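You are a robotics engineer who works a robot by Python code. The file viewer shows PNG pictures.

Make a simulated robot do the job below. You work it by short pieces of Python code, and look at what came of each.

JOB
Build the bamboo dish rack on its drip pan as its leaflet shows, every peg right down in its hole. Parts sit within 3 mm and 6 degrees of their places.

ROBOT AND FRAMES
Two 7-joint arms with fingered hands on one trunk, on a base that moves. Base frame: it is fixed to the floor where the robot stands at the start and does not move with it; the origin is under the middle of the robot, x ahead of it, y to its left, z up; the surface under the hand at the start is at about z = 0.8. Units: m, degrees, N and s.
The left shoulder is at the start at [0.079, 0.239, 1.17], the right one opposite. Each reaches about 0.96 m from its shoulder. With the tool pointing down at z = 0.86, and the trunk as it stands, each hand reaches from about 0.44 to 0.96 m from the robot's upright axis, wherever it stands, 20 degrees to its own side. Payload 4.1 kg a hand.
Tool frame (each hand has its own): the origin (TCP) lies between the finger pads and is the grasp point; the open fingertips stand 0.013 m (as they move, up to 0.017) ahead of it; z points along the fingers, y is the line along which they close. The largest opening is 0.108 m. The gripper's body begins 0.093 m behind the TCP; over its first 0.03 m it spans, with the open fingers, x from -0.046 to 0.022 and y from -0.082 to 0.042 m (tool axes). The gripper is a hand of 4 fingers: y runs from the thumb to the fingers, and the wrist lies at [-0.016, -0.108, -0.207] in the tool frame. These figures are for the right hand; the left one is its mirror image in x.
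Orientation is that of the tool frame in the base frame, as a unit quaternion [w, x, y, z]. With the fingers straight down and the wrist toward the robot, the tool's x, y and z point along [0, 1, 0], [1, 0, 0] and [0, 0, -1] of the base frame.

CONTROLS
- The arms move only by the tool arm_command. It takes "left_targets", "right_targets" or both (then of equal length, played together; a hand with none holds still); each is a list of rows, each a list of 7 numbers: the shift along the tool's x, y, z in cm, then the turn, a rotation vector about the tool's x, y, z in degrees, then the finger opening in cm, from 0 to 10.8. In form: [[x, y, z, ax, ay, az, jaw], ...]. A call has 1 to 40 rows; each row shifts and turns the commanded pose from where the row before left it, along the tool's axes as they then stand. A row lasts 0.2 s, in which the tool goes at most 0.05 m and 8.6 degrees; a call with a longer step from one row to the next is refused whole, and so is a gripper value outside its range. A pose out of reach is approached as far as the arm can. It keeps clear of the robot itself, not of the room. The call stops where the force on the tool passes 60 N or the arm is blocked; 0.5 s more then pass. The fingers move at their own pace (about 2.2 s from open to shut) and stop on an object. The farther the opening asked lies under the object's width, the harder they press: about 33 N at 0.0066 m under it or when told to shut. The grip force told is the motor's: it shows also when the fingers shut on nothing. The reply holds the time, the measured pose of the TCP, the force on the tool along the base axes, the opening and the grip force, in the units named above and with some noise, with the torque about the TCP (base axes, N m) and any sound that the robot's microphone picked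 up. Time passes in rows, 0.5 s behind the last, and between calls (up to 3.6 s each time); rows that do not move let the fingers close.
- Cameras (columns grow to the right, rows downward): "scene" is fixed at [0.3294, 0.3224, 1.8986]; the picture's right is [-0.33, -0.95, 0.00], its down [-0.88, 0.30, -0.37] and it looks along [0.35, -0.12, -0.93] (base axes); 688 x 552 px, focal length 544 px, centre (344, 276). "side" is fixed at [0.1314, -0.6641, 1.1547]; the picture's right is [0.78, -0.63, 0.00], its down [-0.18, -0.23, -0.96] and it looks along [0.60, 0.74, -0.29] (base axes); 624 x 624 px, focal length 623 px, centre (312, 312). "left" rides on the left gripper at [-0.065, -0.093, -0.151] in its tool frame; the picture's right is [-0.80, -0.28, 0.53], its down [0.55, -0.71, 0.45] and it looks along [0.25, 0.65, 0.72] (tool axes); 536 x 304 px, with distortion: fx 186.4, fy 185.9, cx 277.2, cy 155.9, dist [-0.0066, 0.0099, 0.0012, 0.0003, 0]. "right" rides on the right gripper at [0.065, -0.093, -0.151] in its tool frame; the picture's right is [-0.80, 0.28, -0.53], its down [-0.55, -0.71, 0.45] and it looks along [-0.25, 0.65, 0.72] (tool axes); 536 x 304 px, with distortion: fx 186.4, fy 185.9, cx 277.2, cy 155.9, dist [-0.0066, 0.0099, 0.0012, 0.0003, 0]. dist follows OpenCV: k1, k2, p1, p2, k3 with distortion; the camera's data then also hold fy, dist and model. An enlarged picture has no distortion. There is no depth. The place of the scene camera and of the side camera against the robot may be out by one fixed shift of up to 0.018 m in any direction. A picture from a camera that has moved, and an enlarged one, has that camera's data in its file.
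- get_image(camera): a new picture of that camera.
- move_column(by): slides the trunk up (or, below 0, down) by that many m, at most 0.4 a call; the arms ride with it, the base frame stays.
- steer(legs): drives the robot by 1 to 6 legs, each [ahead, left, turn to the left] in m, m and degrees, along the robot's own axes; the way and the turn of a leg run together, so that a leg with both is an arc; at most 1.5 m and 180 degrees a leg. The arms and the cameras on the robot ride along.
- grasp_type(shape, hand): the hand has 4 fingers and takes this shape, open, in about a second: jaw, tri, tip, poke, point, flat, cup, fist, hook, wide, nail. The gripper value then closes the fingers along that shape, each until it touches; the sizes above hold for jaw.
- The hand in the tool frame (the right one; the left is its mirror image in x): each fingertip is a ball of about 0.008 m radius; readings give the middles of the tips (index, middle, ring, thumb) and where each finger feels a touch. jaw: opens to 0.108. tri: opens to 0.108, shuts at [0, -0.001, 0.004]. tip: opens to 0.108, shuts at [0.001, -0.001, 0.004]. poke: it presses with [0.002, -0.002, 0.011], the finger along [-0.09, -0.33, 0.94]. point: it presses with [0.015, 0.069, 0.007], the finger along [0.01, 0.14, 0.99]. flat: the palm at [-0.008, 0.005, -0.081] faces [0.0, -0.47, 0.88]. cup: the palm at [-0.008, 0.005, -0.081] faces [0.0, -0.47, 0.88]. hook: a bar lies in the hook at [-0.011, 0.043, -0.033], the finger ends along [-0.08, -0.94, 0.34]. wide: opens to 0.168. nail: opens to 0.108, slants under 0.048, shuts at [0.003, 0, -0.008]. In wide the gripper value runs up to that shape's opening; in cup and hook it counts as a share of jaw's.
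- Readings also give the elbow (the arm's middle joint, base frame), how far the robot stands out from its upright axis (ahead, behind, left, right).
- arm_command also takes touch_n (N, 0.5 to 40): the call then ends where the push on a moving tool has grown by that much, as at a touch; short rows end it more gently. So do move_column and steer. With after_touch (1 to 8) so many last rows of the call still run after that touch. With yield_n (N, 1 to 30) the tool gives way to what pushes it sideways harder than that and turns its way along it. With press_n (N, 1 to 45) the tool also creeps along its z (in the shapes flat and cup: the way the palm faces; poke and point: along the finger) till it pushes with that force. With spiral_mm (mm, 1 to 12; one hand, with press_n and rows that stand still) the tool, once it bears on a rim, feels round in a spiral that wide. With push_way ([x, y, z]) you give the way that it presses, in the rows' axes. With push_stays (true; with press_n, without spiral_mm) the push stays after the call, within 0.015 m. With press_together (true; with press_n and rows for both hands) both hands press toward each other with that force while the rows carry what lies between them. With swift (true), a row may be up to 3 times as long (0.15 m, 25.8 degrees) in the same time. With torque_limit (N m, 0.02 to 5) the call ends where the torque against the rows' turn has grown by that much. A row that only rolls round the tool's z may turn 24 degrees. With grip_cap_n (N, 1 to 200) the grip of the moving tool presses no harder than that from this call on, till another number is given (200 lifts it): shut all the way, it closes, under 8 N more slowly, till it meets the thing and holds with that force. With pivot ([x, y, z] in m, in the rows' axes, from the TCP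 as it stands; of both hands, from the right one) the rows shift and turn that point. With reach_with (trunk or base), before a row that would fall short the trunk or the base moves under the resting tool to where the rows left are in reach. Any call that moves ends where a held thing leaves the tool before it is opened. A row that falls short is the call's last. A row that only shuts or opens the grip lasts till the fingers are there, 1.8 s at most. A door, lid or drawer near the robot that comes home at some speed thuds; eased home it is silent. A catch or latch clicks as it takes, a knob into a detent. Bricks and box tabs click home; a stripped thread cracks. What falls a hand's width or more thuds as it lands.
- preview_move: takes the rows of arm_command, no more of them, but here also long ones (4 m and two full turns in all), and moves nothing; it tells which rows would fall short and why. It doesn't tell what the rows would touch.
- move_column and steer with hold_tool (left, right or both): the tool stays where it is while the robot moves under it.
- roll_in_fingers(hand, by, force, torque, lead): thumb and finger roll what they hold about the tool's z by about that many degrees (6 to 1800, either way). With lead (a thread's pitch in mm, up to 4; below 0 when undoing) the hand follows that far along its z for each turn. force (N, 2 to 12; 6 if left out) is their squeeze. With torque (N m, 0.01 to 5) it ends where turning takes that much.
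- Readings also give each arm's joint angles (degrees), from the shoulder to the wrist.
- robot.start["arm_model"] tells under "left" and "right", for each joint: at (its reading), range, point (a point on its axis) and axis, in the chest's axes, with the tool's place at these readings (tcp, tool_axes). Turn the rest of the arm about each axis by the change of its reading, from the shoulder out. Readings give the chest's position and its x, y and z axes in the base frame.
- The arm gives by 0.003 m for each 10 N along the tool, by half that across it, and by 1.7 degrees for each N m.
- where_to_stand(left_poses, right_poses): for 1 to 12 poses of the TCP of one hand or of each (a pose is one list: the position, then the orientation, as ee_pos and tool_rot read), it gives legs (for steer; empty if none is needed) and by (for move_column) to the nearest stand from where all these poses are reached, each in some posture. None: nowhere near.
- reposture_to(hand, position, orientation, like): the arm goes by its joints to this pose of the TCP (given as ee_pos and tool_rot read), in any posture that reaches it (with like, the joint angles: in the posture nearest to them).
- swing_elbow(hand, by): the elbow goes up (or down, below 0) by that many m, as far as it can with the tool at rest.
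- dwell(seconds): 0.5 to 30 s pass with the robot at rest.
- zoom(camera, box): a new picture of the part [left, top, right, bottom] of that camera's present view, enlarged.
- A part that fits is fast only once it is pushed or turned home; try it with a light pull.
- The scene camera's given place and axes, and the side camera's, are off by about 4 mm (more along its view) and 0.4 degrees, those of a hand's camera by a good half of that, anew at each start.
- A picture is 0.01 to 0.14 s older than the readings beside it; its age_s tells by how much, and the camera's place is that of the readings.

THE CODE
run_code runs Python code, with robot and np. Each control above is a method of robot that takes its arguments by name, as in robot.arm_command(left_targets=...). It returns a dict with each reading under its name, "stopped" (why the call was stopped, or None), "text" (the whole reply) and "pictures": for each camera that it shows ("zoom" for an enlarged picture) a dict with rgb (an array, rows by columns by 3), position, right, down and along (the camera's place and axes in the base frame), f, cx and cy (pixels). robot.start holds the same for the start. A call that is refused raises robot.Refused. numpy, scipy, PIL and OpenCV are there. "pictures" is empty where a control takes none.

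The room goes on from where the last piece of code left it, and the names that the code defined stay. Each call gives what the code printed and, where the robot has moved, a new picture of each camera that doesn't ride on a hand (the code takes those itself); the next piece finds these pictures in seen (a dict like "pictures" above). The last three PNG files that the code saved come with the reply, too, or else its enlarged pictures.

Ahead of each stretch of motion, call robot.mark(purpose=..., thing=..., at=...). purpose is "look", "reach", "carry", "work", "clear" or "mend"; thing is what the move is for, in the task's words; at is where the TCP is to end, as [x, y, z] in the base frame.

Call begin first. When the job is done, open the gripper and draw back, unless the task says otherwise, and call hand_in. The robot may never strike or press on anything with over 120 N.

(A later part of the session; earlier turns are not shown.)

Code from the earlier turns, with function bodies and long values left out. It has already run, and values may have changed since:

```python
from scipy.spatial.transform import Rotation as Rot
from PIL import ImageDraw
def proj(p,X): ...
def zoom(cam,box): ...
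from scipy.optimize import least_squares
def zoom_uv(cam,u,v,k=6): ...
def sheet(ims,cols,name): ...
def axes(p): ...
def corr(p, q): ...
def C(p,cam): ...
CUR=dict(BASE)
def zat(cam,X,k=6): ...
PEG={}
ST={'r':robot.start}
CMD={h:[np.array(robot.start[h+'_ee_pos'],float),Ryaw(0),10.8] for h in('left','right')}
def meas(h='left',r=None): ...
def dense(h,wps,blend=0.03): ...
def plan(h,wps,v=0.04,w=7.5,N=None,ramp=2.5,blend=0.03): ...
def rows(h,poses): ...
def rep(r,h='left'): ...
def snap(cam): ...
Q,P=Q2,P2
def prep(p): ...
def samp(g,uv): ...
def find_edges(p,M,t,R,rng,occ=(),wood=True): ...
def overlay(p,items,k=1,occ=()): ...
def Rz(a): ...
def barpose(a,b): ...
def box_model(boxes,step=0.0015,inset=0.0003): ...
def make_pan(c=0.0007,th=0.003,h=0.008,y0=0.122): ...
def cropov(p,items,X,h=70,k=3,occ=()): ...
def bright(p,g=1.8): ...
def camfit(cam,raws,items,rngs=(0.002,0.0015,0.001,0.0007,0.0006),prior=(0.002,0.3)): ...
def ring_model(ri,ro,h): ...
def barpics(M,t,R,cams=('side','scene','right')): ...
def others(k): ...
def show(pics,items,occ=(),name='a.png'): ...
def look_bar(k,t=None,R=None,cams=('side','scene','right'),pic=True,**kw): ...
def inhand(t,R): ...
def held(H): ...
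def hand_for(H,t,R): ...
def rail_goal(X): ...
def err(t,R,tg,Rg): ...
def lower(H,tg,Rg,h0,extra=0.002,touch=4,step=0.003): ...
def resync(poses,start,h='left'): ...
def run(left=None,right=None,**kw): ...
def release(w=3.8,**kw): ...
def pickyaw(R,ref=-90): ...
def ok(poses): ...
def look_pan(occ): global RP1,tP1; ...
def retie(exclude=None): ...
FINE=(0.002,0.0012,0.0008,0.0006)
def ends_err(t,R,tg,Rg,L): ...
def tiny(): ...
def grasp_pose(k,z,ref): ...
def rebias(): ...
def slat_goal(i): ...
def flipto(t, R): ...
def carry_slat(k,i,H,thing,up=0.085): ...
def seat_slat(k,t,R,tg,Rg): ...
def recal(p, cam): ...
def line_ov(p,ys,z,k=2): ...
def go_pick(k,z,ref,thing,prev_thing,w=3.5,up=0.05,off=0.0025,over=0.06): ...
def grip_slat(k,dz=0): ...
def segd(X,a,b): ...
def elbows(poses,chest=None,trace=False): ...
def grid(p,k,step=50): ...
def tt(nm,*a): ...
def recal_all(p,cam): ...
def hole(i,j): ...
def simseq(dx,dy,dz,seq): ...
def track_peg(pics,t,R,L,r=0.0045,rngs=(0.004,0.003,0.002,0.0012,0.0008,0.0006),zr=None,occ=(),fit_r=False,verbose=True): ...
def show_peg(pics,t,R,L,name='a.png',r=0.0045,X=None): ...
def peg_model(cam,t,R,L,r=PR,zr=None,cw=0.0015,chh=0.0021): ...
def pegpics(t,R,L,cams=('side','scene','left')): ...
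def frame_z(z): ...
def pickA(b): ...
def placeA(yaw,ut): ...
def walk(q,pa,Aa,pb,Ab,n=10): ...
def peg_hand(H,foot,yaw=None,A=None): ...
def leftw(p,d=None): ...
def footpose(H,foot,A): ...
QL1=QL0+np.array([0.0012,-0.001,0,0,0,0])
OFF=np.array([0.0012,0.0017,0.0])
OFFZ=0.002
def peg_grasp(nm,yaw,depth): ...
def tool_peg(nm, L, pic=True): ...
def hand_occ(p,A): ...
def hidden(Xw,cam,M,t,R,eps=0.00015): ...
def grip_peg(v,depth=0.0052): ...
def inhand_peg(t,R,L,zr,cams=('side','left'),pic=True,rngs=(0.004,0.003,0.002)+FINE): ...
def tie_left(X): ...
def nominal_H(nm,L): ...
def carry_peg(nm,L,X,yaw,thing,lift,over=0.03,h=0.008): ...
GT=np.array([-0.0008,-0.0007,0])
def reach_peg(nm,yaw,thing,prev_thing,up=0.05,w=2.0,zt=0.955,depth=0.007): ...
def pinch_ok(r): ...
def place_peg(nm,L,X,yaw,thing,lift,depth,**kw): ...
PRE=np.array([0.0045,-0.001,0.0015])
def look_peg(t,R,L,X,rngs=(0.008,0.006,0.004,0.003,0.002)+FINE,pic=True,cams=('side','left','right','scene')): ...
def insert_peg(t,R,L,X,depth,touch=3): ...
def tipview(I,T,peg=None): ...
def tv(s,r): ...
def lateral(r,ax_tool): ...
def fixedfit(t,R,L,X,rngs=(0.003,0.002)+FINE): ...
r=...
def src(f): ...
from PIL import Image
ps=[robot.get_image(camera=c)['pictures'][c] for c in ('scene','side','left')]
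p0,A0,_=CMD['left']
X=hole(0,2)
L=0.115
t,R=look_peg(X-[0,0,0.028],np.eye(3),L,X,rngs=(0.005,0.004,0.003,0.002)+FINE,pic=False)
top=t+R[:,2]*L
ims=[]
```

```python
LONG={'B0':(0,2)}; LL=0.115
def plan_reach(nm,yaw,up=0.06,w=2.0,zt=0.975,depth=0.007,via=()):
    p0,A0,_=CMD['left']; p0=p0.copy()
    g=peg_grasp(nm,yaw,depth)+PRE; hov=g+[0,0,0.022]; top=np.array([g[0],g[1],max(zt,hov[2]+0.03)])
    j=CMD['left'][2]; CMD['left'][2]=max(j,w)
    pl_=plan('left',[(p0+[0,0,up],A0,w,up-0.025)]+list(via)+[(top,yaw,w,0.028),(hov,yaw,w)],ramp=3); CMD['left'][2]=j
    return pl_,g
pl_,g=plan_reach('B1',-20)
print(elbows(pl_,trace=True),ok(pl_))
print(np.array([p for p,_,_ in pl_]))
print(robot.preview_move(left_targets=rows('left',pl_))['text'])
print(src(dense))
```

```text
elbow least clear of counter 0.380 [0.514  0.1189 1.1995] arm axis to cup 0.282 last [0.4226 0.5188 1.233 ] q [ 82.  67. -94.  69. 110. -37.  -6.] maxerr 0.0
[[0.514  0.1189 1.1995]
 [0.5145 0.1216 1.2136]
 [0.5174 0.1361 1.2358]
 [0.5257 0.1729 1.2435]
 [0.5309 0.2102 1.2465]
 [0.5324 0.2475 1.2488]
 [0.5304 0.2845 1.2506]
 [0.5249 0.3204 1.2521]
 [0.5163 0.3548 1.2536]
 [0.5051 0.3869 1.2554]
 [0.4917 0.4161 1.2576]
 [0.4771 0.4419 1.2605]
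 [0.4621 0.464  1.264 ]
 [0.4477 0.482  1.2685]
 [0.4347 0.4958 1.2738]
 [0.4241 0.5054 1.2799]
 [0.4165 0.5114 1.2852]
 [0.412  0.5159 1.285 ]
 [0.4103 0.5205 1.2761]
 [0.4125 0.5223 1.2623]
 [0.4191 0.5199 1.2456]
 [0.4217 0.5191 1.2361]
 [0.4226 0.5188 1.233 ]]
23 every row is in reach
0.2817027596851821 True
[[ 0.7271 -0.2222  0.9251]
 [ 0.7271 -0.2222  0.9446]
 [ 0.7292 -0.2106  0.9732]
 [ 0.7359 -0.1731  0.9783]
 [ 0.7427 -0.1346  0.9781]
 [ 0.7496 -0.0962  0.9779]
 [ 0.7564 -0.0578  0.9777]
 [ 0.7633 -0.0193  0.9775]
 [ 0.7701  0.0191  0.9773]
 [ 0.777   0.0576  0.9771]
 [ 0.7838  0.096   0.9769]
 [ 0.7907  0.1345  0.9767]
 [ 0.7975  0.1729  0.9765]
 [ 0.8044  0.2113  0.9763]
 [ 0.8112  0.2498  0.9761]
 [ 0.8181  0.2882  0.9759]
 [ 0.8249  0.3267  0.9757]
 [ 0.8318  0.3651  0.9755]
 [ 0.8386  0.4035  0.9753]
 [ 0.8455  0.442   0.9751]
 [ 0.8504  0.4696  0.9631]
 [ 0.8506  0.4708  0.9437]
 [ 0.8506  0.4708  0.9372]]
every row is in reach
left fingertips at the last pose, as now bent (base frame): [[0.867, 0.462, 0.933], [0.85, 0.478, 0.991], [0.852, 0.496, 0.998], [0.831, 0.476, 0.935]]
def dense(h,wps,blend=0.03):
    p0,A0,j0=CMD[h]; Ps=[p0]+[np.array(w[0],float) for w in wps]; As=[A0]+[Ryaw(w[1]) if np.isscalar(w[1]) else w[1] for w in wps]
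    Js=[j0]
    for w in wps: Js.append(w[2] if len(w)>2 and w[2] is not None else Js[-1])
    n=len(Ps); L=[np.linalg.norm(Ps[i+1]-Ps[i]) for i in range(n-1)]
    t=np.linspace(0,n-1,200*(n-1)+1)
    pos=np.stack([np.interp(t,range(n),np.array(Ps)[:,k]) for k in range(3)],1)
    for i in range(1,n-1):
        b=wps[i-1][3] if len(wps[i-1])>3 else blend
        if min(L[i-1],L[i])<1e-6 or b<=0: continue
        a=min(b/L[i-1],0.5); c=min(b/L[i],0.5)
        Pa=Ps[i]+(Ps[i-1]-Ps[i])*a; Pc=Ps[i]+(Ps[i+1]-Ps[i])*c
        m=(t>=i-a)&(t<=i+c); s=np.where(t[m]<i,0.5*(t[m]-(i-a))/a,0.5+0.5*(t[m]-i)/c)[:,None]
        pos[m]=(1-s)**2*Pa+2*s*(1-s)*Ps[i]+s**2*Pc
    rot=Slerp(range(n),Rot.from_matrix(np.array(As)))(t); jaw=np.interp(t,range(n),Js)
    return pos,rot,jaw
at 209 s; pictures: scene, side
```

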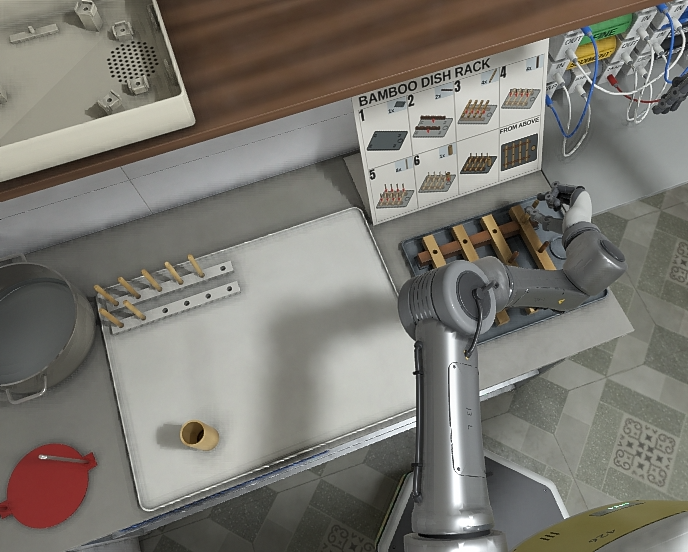

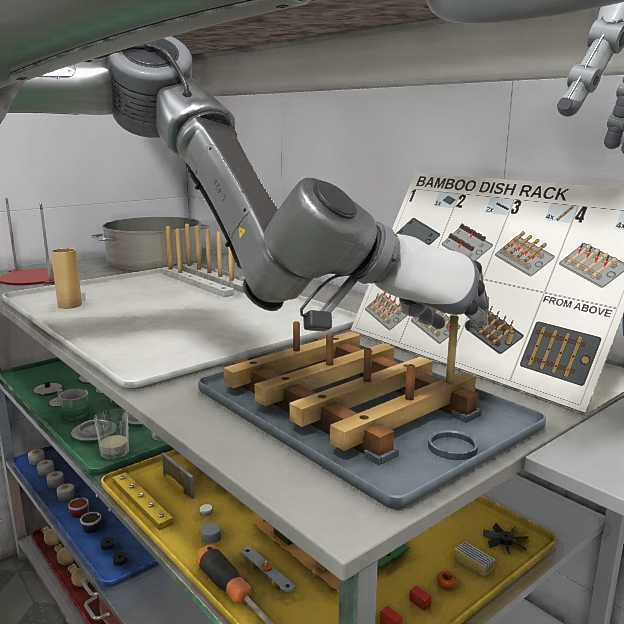

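```python
robot.mark(purpose='reach',thing='long peg',at=[float(x) for x in g])
r=run(pl_); print(r['left_elbow'],r['left_joint angles'],r['chest position'])
v=tool_peg('B1',LL)
def seatcheck(i,j,L=LL,cams=('side','scene','right')):
    X=hole(i,j); d=0.028 if L>0.1 else 0.018; t=X-[0,0,d]
    if 'right' in cams: retie()
    pics=[zat(c,t+[0,0,L-0.04],5 if c=='side' else 6) for c in cams]
    t,R=track_peg(pics,t,np.eye(3),L,zr=(d+0.003,L),rngs=(0.004,0.003)+FINE); print('hole',i,j,'foot err mm',np.round((t-X)*1000,2)); show_peg(pics,t,R,L,X=t+[0,0,L-0.04]); return t,R
t,R=seatcheck(0,2)
```

```text
t=215.0 stop=None left pos [0.8494 0.4689 0.9382] yaw -20.11 err mm [-1.2 -1.9  1. ] deg [ 0.09  0.07 -0.11] F [0.0, -0.4, -0.6] T [0.01, -0.02, 0.02] w 0.0175 ff 0.0
[0.4195, 0.5239, 1.2453] [85.9, 67.6, -99.2, 72.0, 111.0, -34.5, -4.8] [0.0656, 0.0199, 1.1679]
peg top in tool mm [-0.8 -4.6 19.5] 50 pts, top arc 8 med 0.07
camfit right [-1.0135 -0.5566  0.7971] [-0.0451 -0.0026 -0.1447] med 0.06313771053352363 2859
peg foot [ 0.7291 -0.2213  0.8151] top [ 0.729  -0.2214  0.9301] lean deg [-0.07 -0.09] r 4.85 [(120, 0.12), (121, 0.08), (115, 0.1)]
hole 0 2 foot err mm [  0.06  -0.27 -27.87]
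at 215 s; pictures: scene, side, b.png, a.png
```

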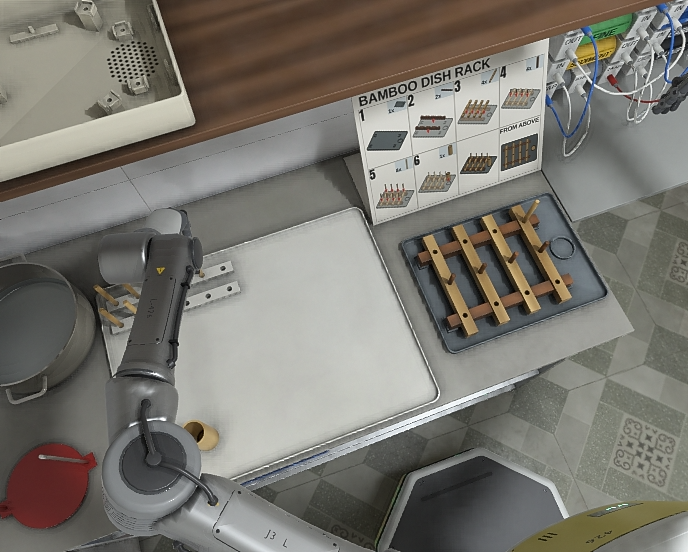

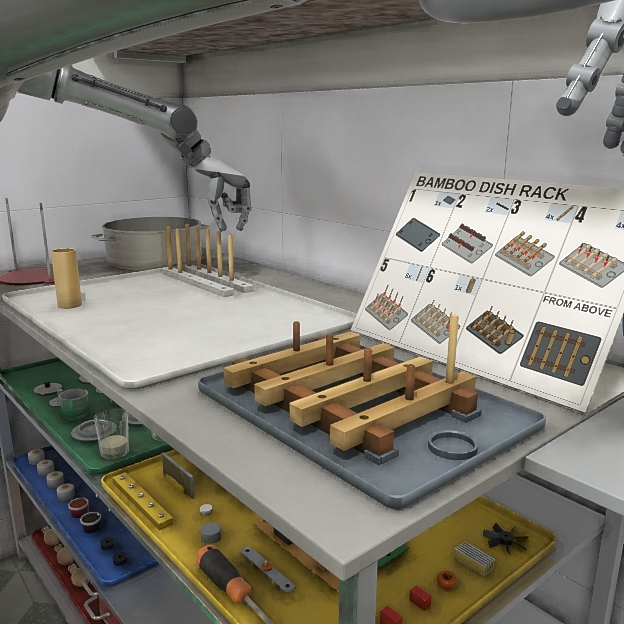

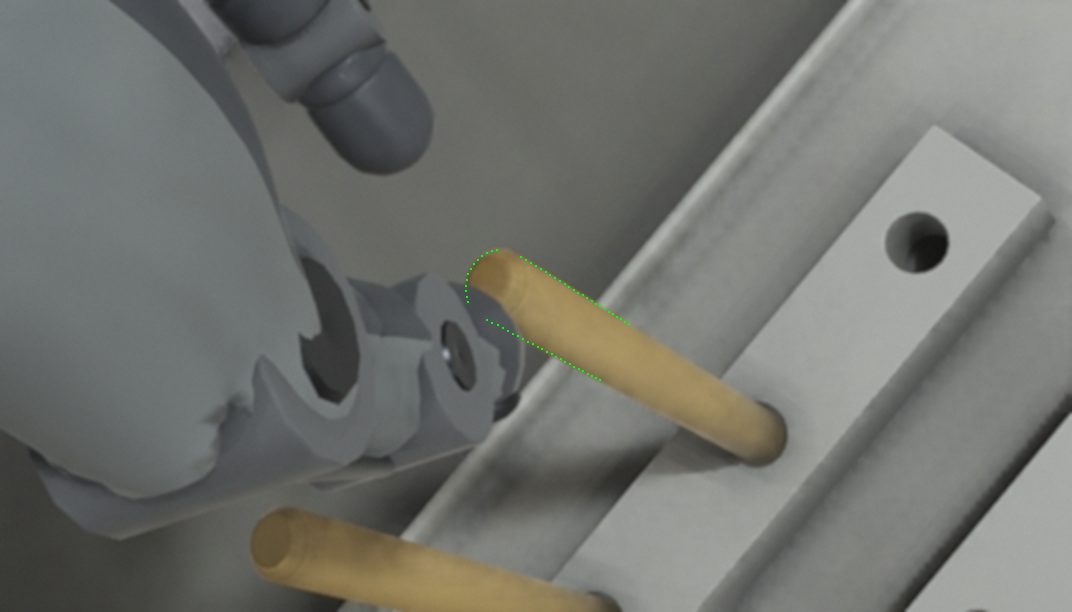

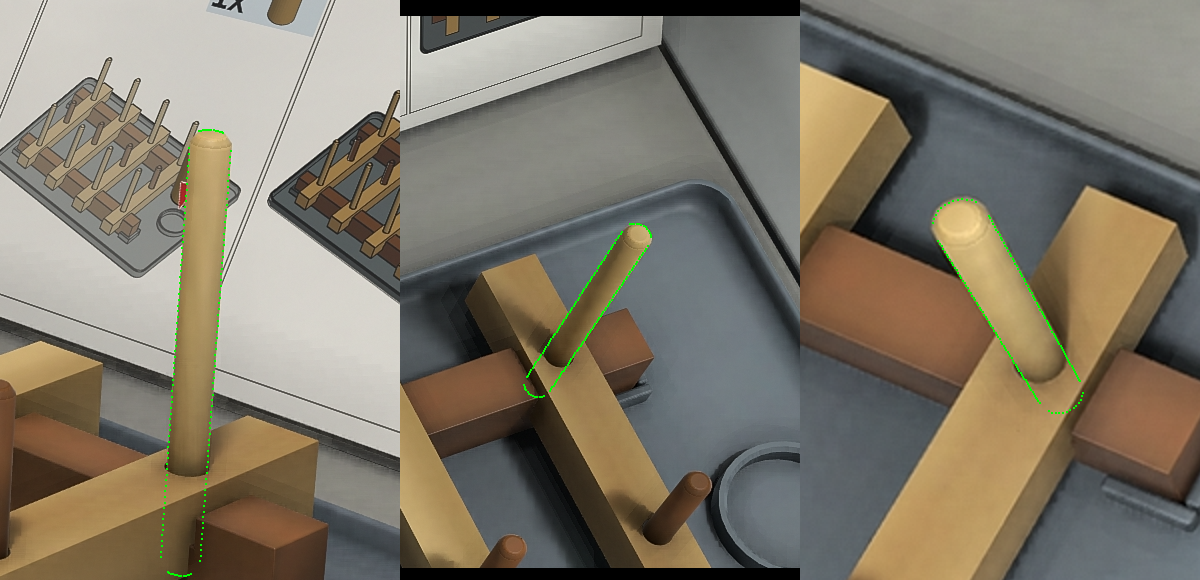

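```python
names=list(PEG); Gd=np.array([[0.05*(n[0]=='B'),0.046*int(n[1])] for n in names]); Pw=np.array([PEG[n][:2] for n in names])
s=least_squares(lambda x:((Gd@Rz(x[2])[:2,:2].T+x[:2])-Pw).ravel()*1000,[0.79,0.42,1.0]); print(s.x,np.round(s.fun.reshape(-1,2),2))
PID={n:np.array([*(Gd[k]@Rz(s.x[2])[:2,:2].T+s.x[:2]),0.921]) for k,n in enumerate(names)}
STAND=['B1','B2','B3','B4','B5','F4','F5']
def multi_peg(nm,pic=True,d0=None,fixz=None):
    Q['left']=QL1.copy(); snap('left'); p,A=meas(); occ=hand_occ(p,A)
    use=[n for n in STAND if np.linalg.norm(PID[n]-PID[nm])<0.11]
    base={n:PID[n]-OFF-[0,0,OFFZ+LL] for n in use}; I3=np.eye(3)
    pics={n:zat('left',base[n]+[0,0,LL-0.035],4) for n in use}; d=np.zeros(3) if d0 is None else d0.copy()
    if fixz is not None: d[2]=fixz
    own={n:np.zeros(3) for n in use}
    for rng in(0.004,0.003,0.002,0.001,0.0006):
        Ms={n:peg_model(pics[n]['position'],base[n]+d+own[n],I3,LL,zr=(0.025,LL)) for n in use}
        Es={n:find_edges(pics[n],Ms[n],base[n]+d+own[n],I3,rng,occ+[(dict(caps=[(base[m]+d,base[m]+d+[0,0,LL-0.003],0.0055)]),None,None) for m in use if m!=n]) for n in use}
        def res(x):
            o=[]
            for k,n in enumerate(use):
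                i,e,nn,w=Es[n]
                if len(i): o.append(((proj(pics[n],Ms[n]['pts'][i]+base[n]+x[:3]/1000+[x[3+2*k]/1000,x[4+2*k]/1000,0])-e)*nn).sum(1)*w)
            return np.concatenate(o+[x[3:]*2.0,[(x[2]-(0 if fixz is None else fixz*1000))*(0.05 if fixz is None else 5)]])
        s=least_squares(res,np.concatenate([d*1000]+[own[n][:2]*1000 for n in use]),loss='soft_l1',f_scale=max(rng*200,0.12)); d=s.x[:3]/1000
        own={n:np.array([s.x[3+2*k],s.x[4+2*k],0])/1000 for k,n in enumerate(use)}
    v=A.T@(base[nm]+d+own[nm]+[0,0,LL]-p)
    print('shift mm',np.round(d*1000,2),{n:(len(Es[n][0]),np.round(own[n][:2]*1000,2).tolist()) for n in use},'med %.2f'%np.median(np.abs(s.fun)),'\n top in tool mm',np.round(v*1000,2))
    if pic: overlay(pics[nm],[(Ms[n],base[n]+d+own[n],I3) for n in use],2).save('b.png')
    return v,d
v,dsh=multi_peg('B1')
print(ST['r']['left_fingertips'])
```

```text
[0.7962 0.4238 1.2417] [[-0.12  0.08]
 [-0.04 -0.4 ]
 [ 0.2   0.09]
 [-0.09  0.04]
 [-0.19 -0.23]
 [ 0.01 -0.05]
 [-0.02 -0.05]
 [ 0.02  0.1 ]
 [ 0.3   0.35]
 [-0.13 -0.09]
 [ 0.    0.09]
 [ 0.05  0.06]]
shift mm [-1.11 -0.28  2.61] {'B1': (116, [-0.0, 0.42]), 'B2': (92, [0.0, -0.0]), 'B3': (129, [-0.0, -0.34])} med 0.05 
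 top in tool mm [-1.86 -6.29 16.6 ]
[[-0.0009, 0.0176, 0.0039], [0.0091, -0.0039, -0.051], [0.0273, -0.007, -0.0601], [0.0005, -0.0193, 0.0029]]
at 215 s; pictures: b.png
```

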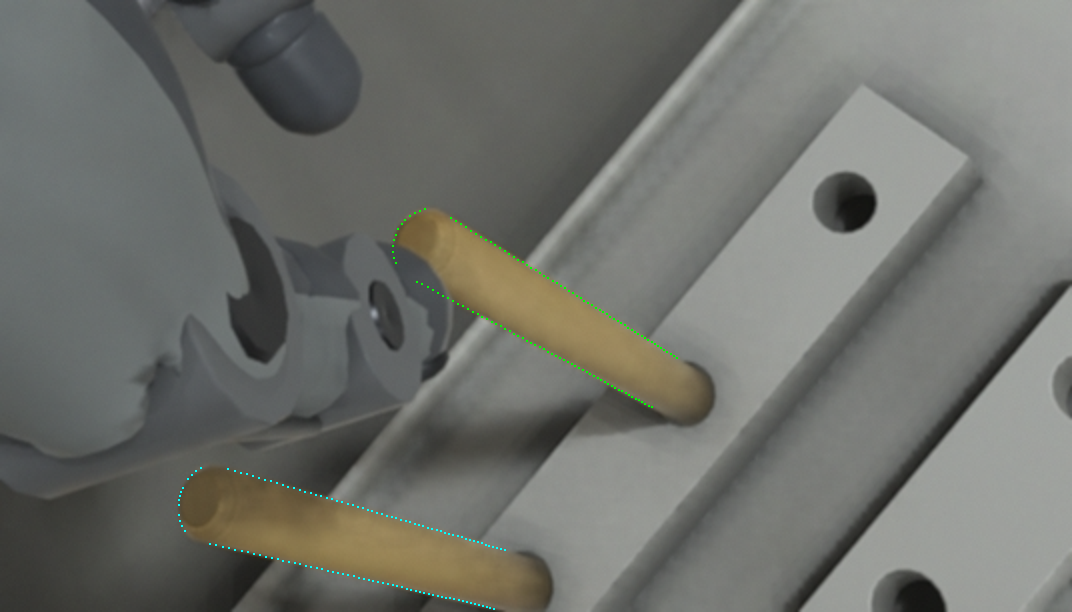

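```python
p,A=meas(); f=np.array(ST['r']['left_fingertips']); W=OFF+[0,0,OFFZ]
I_,T_=p+W+A@f[0],p+W+A@f[3]
ps=zat('side',(I_+T_)/2-[0,0,0.01],6); k=5
t=PEG['B1']-[0,0,LL]
im=overlay(ps,[(peg_model(ps['position'],t,np.eye(3),LL),t,np.eye(3))],k); d=ImageDraw.Draw(im)
for X_,rr in((I_,0.007),(T_,0.008)):
    uu,vv=proj(ps,X_)[0]*k; rr=k*ps['f']*rr/((X_-ps['position'])@ps['along']); d.ellipse([uu-rr,vv-rr,uu+rr,vv+rr],outline=(255,255,0)); print(uu,vv,rr)
uu,vv=proj(ps,(I_+T_)/2)[0]*k; im.crop((int(uu)-600,int(vv)-400,int(uu)+600,int(vv)+500)).save('a.png'); print(uu,vv)
print(QL1)
```

```text
1808.2527275766538 1405.6171675832243 97.71559843503621
1293.9370796737808 1414.1307941936943 112.56444890226683
1552.1149586762467 1409.857095600482
[ 0.0017  0.0001 -0.0076 -0.0016 -0.0003 -0.0012]
at 215 s; pictures: a.png
```

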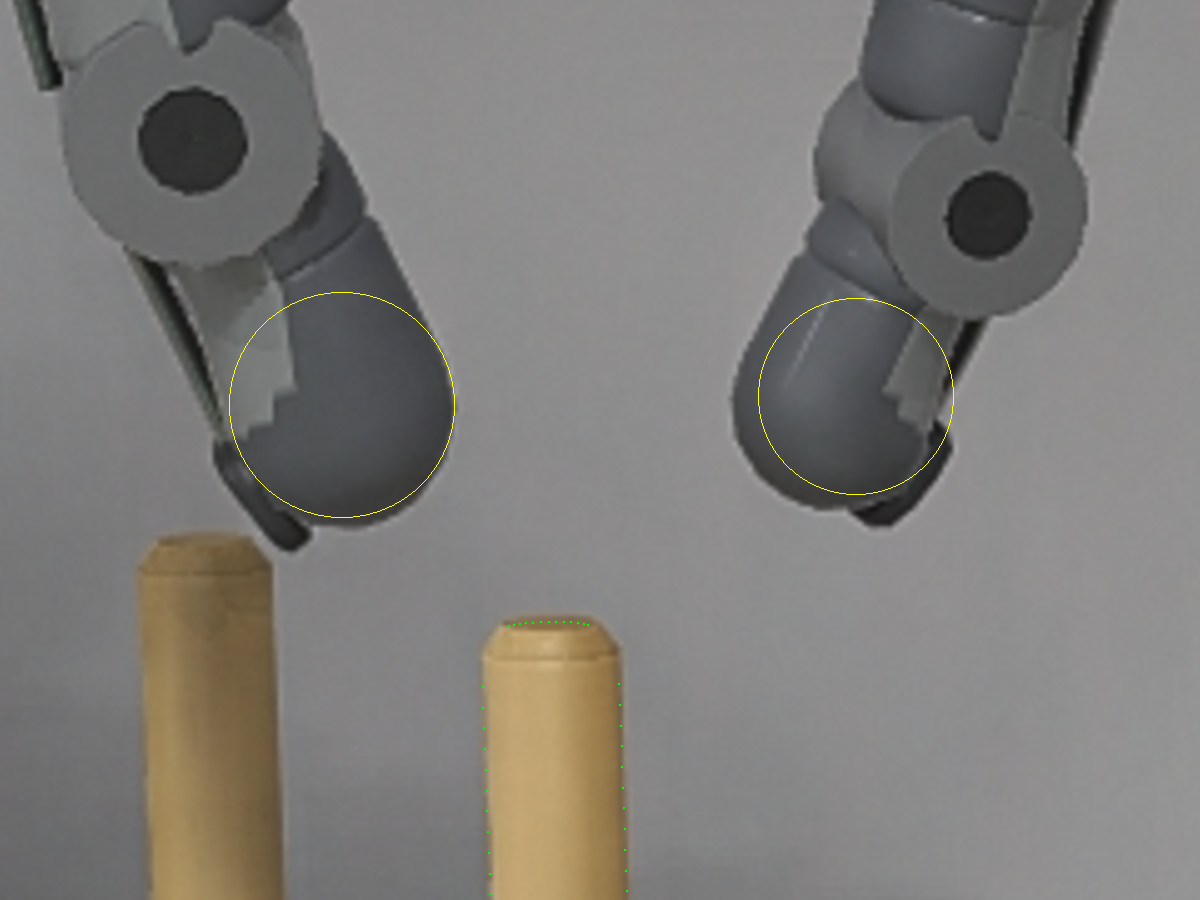

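```python
def tip_circle(ps,X,inner,r0):
    g=prep(ps); c=proj(ps,X)[0]; ppm=ps['f']/((X-ps['position'])@ps['along'])/1000; r=r0*ppm
    ang=np.radians(np.linspace(-15,70,18)); D=np.stack([inner*np.cos(ang),np.sin(ang)],1)
    for rng in(3.0,1.5,0.8):
        s=np.arange(-rng*ppm,rng*ppm,0.25); pr=samp(g,c+(r+s)[None,:,None]*D[:,None]).mean(2)
        gr=pr[:,4:]-pr[:,:-4]; e=c+(r+s[2:-2][gr.argmax(1)])[:,None]*D
        q=least_squares(lambda x:np.linalg.norm(e-x,axis=1)-r,c,loss='cauchy',f_scale=0.5); c=q.x
    return c,r,ppm,e,np.median(np.abs(q.fun))/ppm
def peg_between(nm,pic=True):
    p,A=meas(); f=np.array(ST['r']['left_fingertips']); W=OFF+[0,0,OFFZ]; I3=np.eye(3)
    I_,T_=p+W+A@f[0],p+W+A@f[3]; ps=zat('side',(I_+T_)/2-[0,0,0.01],6)
    cI,rI,pI,eI,mI=tip_circle(ps,I_,-1,7.6); cT,rT,pT,eT,mT=tip_circle(ps,T_,1,8.3)
    # shift of the hand in the side picture against its reading
    du=((cI-proj(ps,I_)[0])/pI+(cT-proj(ps,T_)[0])/pT)/2
    t=PEG[nm]-[0,0,LL]; ray=t-ps['position']; rt=np.array([ray[1],-ray[0],0])/np.hypot(*ray[:2])
    for rng in(0.002,0.001,0.0006):
        M=peg_model(ps['position'],t,I3,LL,zr=(LL-0.045,LL-0.001)); i,e,n,w=find_edges(ps,M,t,I3,rng)
        s=least_squares(lambda x:((proj(ps,M['pts'][i]+t+rt*x[0]/1000+[0,0,x[1]/1000])-e)*n).sum(1)*w,[0,0],loss='cauchy',f_scale=0.15); t=t+rt*s.x[0]/1000+[0,0,s.x[1]/1000]
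    J=np.stack([(proj(ps,I_+d*0.001)[0]-proj(ps,I_)[0])/pI for d in(rt,np.array([0,0,1.]))],1); sh=np.linalg.solve(J,du)/1000
    ph=p+W+rt*sh[0]+[0,0,sh[1]]; vs=A.T@(t+[0,0,LL]-ph); a1=A.T@rt
    # hand camera: the plane through the camera and the peg's axis
    Q['left']=QL1.copy(); snap('left'); tl=p+A@vs-[0,0,LL]; pl=zat('left',tl+[0,0,LL-0.025],4); occ=hand_occ(p,A)
    ray=tl-pl['position']; r2=np.array([ray[1],-ray[0],0])/np.hypot(*ray[:2])
    for rng in(0.003,0.002,0.001,0.0006):
        Ml=peg_model(pl['position'],tl,I3,LL,zr=(LL-0.06,LL-0.004)); il,e,n,w=find_edges(pl,Ml,tl,I3,rng,occ)
        s=least_squares(lambda x:((proj(pl,Ml['pts'][il]*[1+x[1],1+x[1],1]+tl+r2*x[0]/1000)-e)*n).sum(1)*w,[0,0],loss='cauchy',f_scale=0.15); tl=tl+r2*s.x[0]/1000
    vl=A.T@(tl+[0,0,LL]-p); a2=A.T@r2
    xy=np.linalg.solve(np.array([a1[:2],a2[:2]]),[a1[:2]@vs[:2],a2[:2]@vl[:2]]); v=np.array([*xy,vs[2]])
    print('hand shift in side mm',np.round(sh*1000,2),'fit %.2f %.2f'%(mI,mT),len(i),len(il),'| peg top in tool mm',np.round(v*1000,2))
    if pic:
        k=3; im=overlay(ps,[(M,t,I3)],k); d=ImageDraw.Draw(im)
        for c,r_ in((cI,rI),(cT,rT)): d.ellipse([(c[0]-r_)*k,(c[1]-r_)*k,(c[0]+r_)*k,(c[1]+r_)*k],outline=(255,255,0))
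        uu,vv=(cI+cT)/2*k; a=im.crop((int(uu)-300,int(vv)-200,int(uu)+300,int(vv)+400))
        b=overlay(pl,[(Ml,tl,I3)],2); uu,vv=proj(pl,tl+[0,0,LL-0.02])[0]*2; b=b.crop((int(uu)-300,int(vv)-300,int(uu)+300,int(vv)+300)); sheet([a,b],2,'b.png')
    return v
v=peg_between('B1'); v=peg_between('B1')
```

```text
hand shift in side mm [-0.84 -0.56] fit 0.07 0.08 69 68 | peg top in tool mm [-0.46 -4.22 18.49]
hand shift in side mm [-0.83 -0.55] fit 0.07 0.08 69 68 | peg top in tool mm [-0.46 -4.22 18.49]
at 215 s; pictures: b.png
```

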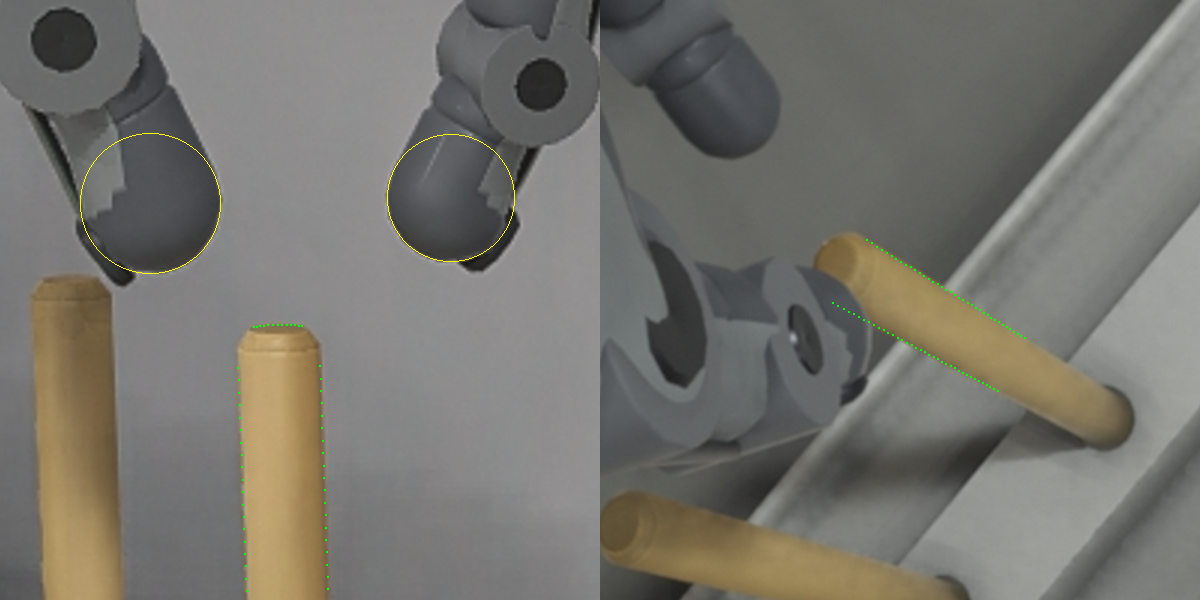

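```python
def descend(v,depth=0.0055):
    p,A,j=CMD['left']; d=A@(np.array([v[0],v[1],0])-GT); dz=v[2]+depth
    ps=plan('left',[(p+d+[0,0,-0.4*dz],A,j,0.004),(p+d+[0,0,-dz],A,j)],v=0.014,ramp=1.5)
    return run(ps)
p_a=meas()[0].copy(); c_a=CMD['left'][0].copy()
r=descend(v); p_b,A=meas(); print('by readings',np.round((v-A.T@(p_b-p_a))*1000,2))
v2=peg_between('B1')
```

```text
t=216.1 stop=None left pos [0.8459 0.4709 0.9148] yaw -20.11 err mm [-1.5 -1.4  1.6] deg [ 0.09  0.07 -0.11] F [0.1, -0.5, 0.0] T [-0.01, -0.04, 0.0] w 0.0175 ff 0.0
by readings [-1.11 -0.28 -4.91]
hand shift in side mm [-0.57 -0.86] fit 0.07 0.08 69 71 | peg top in tool mm [-3.35 -1.   -5.23]
at 216 s; pictures: scene, side, b.png
```

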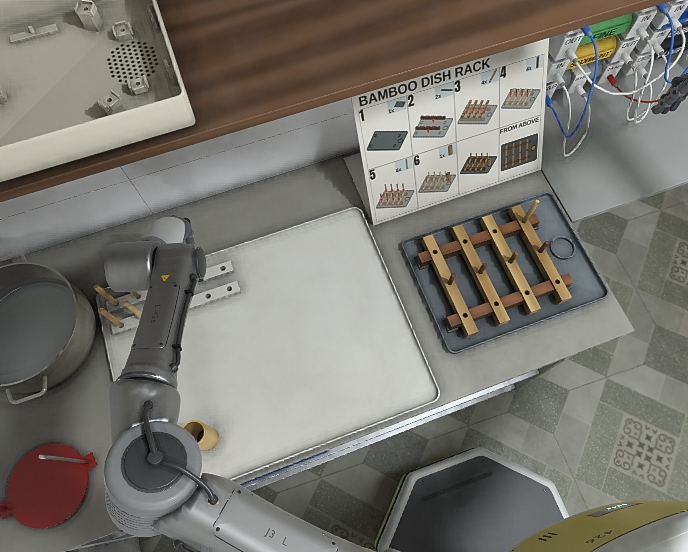

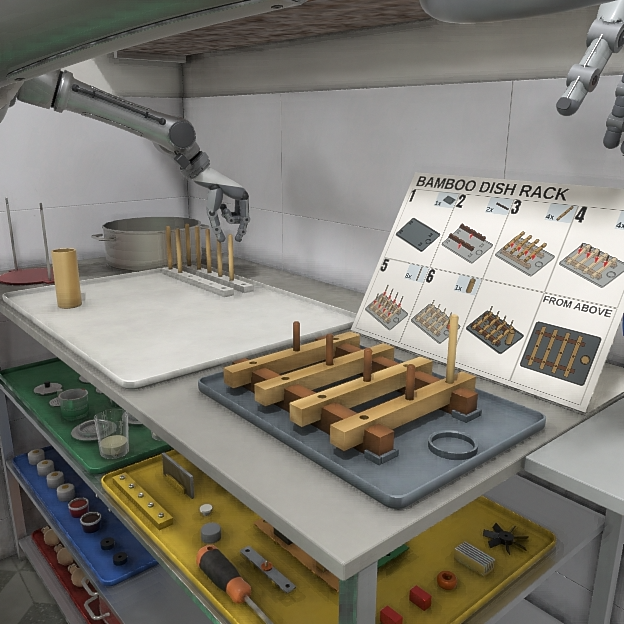

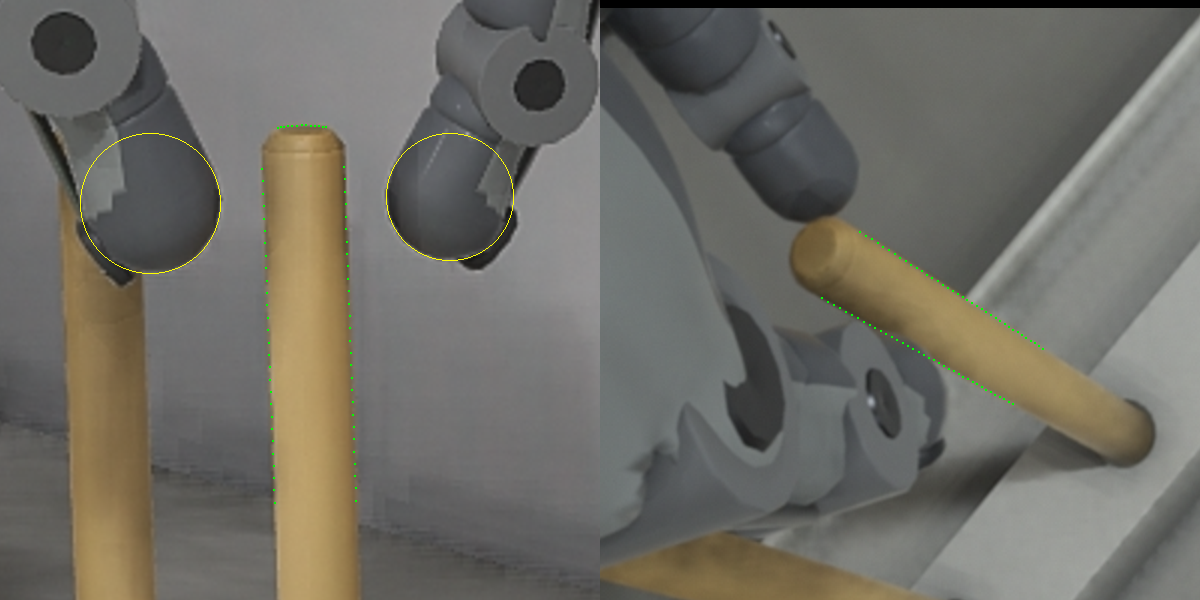

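```python
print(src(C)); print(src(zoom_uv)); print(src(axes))
for k in range(4):
    rr=robot.get_image(camera='left'); c=rr['pictures']['left']
    ks=[x for x in rr if x.startswith('left')]
    p,A=meas('left',rr) if 'left_ee_pos' in rr else meas()
    print(rr.get('left_ee_pos'),rr.get('left_tool_rot'),np.array(c['position']),np.round(A.T@(np.array(c['position'])-p)*1000,2),np.round(A.T@np.array(c['along']),4),np.round(A.T@np.array(c['right']),4))
print(ks, ST['r']['left_ee_pos'],ST['r']['left_tool_rot'])
print({k:v for k,v in c.items() if k!='rgb'})
```

```text
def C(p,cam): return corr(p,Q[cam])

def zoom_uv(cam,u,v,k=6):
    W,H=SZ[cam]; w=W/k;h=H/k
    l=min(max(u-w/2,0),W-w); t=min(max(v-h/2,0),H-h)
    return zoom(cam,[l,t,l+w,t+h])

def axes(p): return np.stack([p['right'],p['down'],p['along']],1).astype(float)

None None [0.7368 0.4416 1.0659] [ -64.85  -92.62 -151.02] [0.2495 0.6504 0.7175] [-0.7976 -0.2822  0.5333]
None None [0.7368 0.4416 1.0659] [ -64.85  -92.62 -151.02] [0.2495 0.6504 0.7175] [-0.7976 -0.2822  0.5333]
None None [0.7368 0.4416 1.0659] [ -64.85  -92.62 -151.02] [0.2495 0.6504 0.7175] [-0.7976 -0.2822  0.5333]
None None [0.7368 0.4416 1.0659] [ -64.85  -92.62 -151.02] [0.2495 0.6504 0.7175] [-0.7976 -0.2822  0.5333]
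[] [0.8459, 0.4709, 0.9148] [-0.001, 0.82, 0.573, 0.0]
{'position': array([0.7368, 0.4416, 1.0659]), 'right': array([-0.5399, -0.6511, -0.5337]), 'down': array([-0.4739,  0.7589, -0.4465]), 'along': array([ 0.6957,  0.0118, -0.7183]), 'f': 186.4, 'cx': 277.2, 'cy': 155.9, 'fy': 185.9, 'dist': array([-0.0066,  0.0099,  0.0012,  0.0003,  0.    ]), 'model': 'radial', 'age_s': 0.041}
at 216 s; pictures: none, as the robot has not moved
```

```python
Q['left']=QL1.copy(); snap('left'); p,A=meas(); f=np.array(ST['r']['left_fingertips']); print(f)
pl=zat('left',p,6); k=2
v1=tool_peg('B1',LL,pic=False); v3,d3=multi_peg('B1',pic=False)
objs=[]
for vv_ in(v2,v1,v3):
    t=p+A@vv_-[0,0,LL]; objs.append((peg_model(pl['position'],t,np.eye(3),LL,zr=(LL-0.05,LL)),t,np.eye(3)))
im=overlay(pl,objs,k); d=ImageDraw.Draw(im)
for X_,rr in((p+A@f[0],0.0076),(p+A@f[3],0.0083)):
    ray=X_-pl['position']; D=np.linalg.norm(ray); ray/=D; e1=np.cross(ray,[0,0,1]); e1/=np.linalg.norm(e1); e2=np.cross(ray,e1)
    a=np.linspace(0,2*np.pi,60); pts=proj(pl,X_+rr*(np.cos(a)[:,None]*e1+np.sin(a)[:,None]*e2))*k
    for u_,w_ in pts: d.ellipse([u_-1,w_-1,u_+1,w_+1],fill=(255,255,0))
im.save('a.png')
```

```text
[[-0.0009  0.0176  0.0039]
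 [ 0.0091 -0.0039 -0.051 ]
 [ 0.0273 -0.007  -0.0601]
 [ 0.0005 -0.0193  0.0029]]
peg top in tool mm [-1.3  2.2 -3.9] 62 pts, top arc 13 med 0.04
shift mm [ 0.11 -1.45  4.1 ] {'B1': (124, [-0.04, 0.41]), 'B2': (42, [0.0, 0.0]), 'B3': (129, [0.03, -0.46])} med 0.05 
 top in tool mm [-3.21 -0.84 -8.3 ]
at 216 s; pictures: a.png
```

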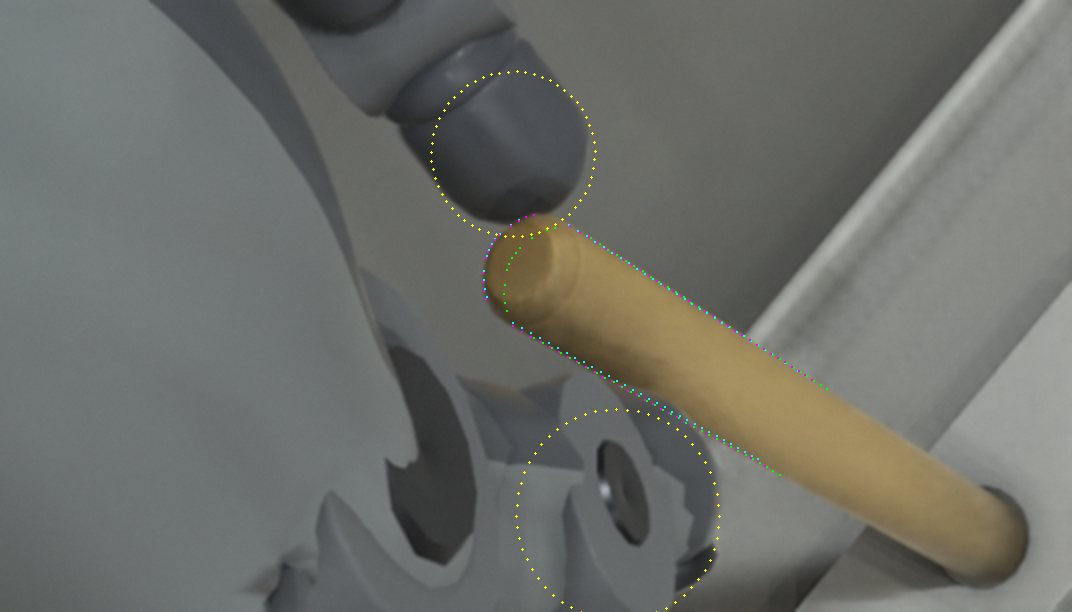

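```python
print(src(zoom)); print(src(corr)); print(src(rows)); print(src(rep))
ims=[]
for X_,kz in((p,6),(p-[0,0,0.03],4),(p,4),(p-[0,0,0.012],3)):
    pl=zat('left',X_,kz); k=12//kz
    im=Image.fromarray(pl['rgb']).resize((pl['rgb'].shape[1]*k,pl['rgb'].shape[0]*k),Image.BICUBIC); d=ImageDraw.Draw(im)
    Xi=p+A@f[0]; ray=Xi-pl['position']; ray/=np.linalg.norm(ray); e1=np.cross(ray,[0,0,1]); e1/=np.linalg.norm(e1); e2=np.cross(ray,e1)
    a=np.linspace(0,2*np.pi,60); pts=proj(pl,Xi+0.0076*(np.cos(a)[:,None]*e1+np.sin(a)[:,None]*e2))*k
    for u_,w_ in pts: d.ellipse([u_-1,w_-1,u_+1,w_+1],fill=(255,255,0))
    u,v_=proj(pl,Xi)[0]*k; ims.append(im.crop((int(u)-200,int(v_)-150,int(u)+200,int(v_)+250))); print(pl['position'],pl['along'],pl['f'],pl['cx'],pl['cy'])
sheet(ims,4,'a.png')
```

```text
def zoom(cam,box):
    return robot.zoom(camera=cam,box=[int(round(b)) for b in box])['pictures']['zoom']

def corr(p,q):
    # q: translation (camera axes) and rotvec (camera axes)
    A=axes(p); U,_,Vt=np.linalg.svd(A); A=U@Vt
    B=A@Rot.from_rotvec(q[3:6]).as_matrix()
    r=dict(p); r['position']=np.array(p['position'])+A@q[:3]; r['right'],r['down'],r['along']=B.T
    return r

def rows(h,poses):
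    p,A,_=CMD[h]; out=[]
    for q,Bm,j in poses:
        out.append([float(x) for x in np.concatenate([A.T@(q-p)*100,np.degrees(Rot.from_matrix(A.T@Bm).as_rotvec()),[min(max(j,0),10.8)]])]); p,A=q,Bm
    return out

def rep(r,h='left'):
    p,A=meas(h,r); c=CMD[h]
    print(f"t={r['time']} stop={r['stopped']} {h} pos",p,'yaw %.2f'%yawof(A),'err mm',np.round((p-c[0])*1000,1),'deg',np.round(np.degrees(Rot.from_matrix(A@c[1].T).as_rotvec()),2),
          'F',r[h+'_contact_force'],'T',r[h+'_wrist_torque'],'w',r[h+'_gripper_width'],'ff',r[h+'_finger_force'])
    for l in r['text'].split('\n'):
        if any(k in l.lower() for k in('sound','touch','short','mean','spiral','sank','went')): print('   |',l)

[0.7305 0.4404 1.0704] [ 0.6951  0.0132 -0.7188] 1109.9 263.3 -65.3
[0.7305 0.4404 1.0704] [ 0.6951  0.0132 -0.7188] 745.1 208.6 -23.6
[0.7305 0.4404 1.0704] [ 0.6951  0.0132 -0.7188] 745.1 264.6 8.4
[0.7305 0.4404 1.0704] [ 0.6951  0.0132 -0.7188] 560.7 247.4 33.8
at 216 s; pictures: a.png
```

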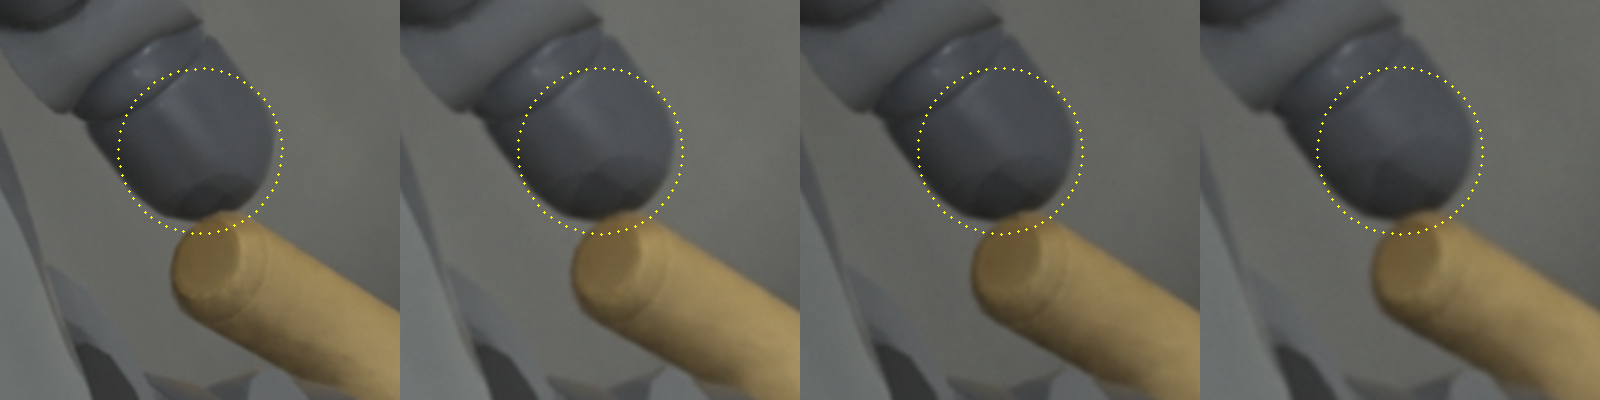

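```python
_p,_A=meas(); _c=robot.get_image(camera='left')['pictures']['left']; U_,_,Vt_=np.linalg.svd(_A.T@axes(_c)); LAX=U_@Vt_; LC0=_A.T@(np.array(_c['position'])-_p)
def rigid(c):
    p,A=meas(); r=dict(c); r['position']=p+A@LC0; r['right'],r['down'],r['along']=(A@LAX).T; return corr(r,QL1)
def lzoom(X,k):
    p,A=meas(); u,v=proj(rigid(CUR['left']),X)[0]; c=zoom_uv('left',u,v,k)
    ST['camdiff']=np.round(A.T@(np.array(c['position'])-p-A@LC0)*1000,1),np.round(np.degrees(Rot.from_matrix(axes(c).T@A@LAX).as_rotvec()),2); return rigid(c)
PB=0.00047
def peg_between(nm,pic=True):
    p,A=meas(); f=np.array(ST['r']['left_fingertips']); W=OFF+[0,0,OFFZ]; I3=np.eye(3)
    I_,T_=p+W+A@f[0],p+W+A@f[3]; ps=zat('side',(I_+T_)/2-[0,0,0.01],6)
    cI,rI,pI,eI,mI=tip_circle(ps,I_,-1,7.6); cT,rT,pT,eT,mT=tip_circle(ps,T_,1,8.3)
    du=((cI-proj(ps,I_)[0])/pI+(cT-proj(ps,T_)[0])/pT)/2
    t=PEG[nm]-[0,0,LL]; ray=t-ps['position']; rt=np.array([ray[1],-ray[0],0])/np.hypot(*ray[:2])
    for rng in(0.002,0.001,0.0006):
        M=peg_model(ps['position'],t,I3,LL,zr=(LL-0.045,LL-0.001)); i,e,n,w=find_edges(ps,M,t,I3,rng)
        s=least_squares(lambda x:((proj(ps,M['pts'][i]+t+rt*x[0]/1000+[0,0,x[1]/1000])-e)*n).sum(1)*w,[0,0],loss='cauchy',f_scale=0.15); t=t+rt*s.x[0]/1000+[0,0,s.x[1]/1000]
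    J=np.stack([(proj(ps,I_+d*0.001)[0]-proj(ps,I_)[0])/pI for d in(rt,np.array([0,0,1.]))],1); sh=np.linalg.solve(J,du)/1000
    ph=p+W+rt*sh[0]+[0,0,sh[1]]; vs=A.T@(t+[0,0,LL]-ph); a1=A.T@rt
    snap('left'); tl=p+A@vs-[0,0,LL]; pl=lzoom(tl+[0,0,LL-0.02],4); occ=hand_occ(p,A)
    ray=tl-pl['position']; r2=np.array([ray[1],-ray[0],0])/np.hypot(*ray[:2])
    for rng in(0.004,0.003,0.002,0.001,0.0006):
        Ml=peg_model(pl['position'],tl,I3,LL,zr=(LL-0.06,LL-0.004)); il,e,n,w=find_edges(pl,Ml,tl,I3,rng,occ)
        s=least_squares(lambda x:np.concatenate([((proj(pl,Ml['pts'][il]*[1+x[1],1+x[1],1]+tl+r2*x[0]/1000)-e)*n).sum(1)*w,[x[1]*10]]),[0,0],loss='cauchy',f_scale=max(0.15,rng*200)); tl=tl+r2*s.x[0]/1000
    vl=A.T@(tl+[0,0,LL]-p); a2=A.T@r2; a2=a2*np.sign(a2[0])
    xy=np.linalg.solve(np.array([a1[:2],a2[:2]]),[a1[:2]@vs[:2],a2[:2]@vl[:2]+PB]); v=np.array([*xy,vs[2]])
    print('side shift',np.round(sh*1000,2),'fit %.2f %.2f'%(mI,mT),len(i),len(il),'camdiff',*ST['camdiff'],'by side/reading',np.round(vs*1000,1),'| peg top in tool mm',np.round(v*1000,2))
    if pic:
        k=3; im=overlay(ps,[(M,t,I3)],k); d=ImageDraw.Draw(im)
        for c,r_ in((cI,rI),(cT,rT)): d.ellipse([(c[0]-r_)*k,(c[1]-r_)*k,(c[0]+r_)*k,(c[1]+r_)*k],outline=(255,255,0))
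        uu,vv=(cI+cT)/2*k; a=im.crop((int(uu)-300,int(vv)-200,int(uu)+300,int(vv)+400))
        b=overlay(pl,[(Ml,tl,I3)],2); d=ImageDraw.Draw(b); uu,vv=proj(pl,p+A@f[0])[0]*2; d.ellipse([uu-51,vv-51,uu+51,vv+51],outline=(255,255,0))
        b=b.crop((int(uu)-200,int(vv)-120,int(uu)+400,int(vv)+480)); sheet([a,b],2,'b.png')
    return v
v2=peg_between('B1')
def nudge(v):
    p,A,j=CMD['left']; d=A@(np.array([v[0],v[1],0])-GT); return run([(p+d,A,j)])
r=nudge(v2); v2=peg_between('B1')
```

```text
side shift [-0.58 -0.87] fit 0.08 0.05 69 71 camdiff [0. 0. 0.] [-0.  0. -0.] by side/reading [-2.  -0.7 -5.3] | peg top in tool mm [-2.69 -0.86 -5.25]
t=216.6 stop=None left pos [0.8451 0.4677 0.9146] yaw -20.11 err mm [-1.5 -2.9  1.4] deg [ 0.09  0.07 -0.11] F [-0.3, -0.4, -0.1] T [-0.05, -0.01, 0.03] w 0.0175 ff 0.1
side shift [-1.06 -0.47] fit 0.05 0.09 69 58 camdiff [ 2.3 -0.5  0.2] [ 0.08 -0.05  0.02] by side/reading [ 1.2 -0.6 -5. ] | peg top in tool mm [-1.09 -1.06 -5.05]
at 217 s; pictures: scene, side, b.png
```

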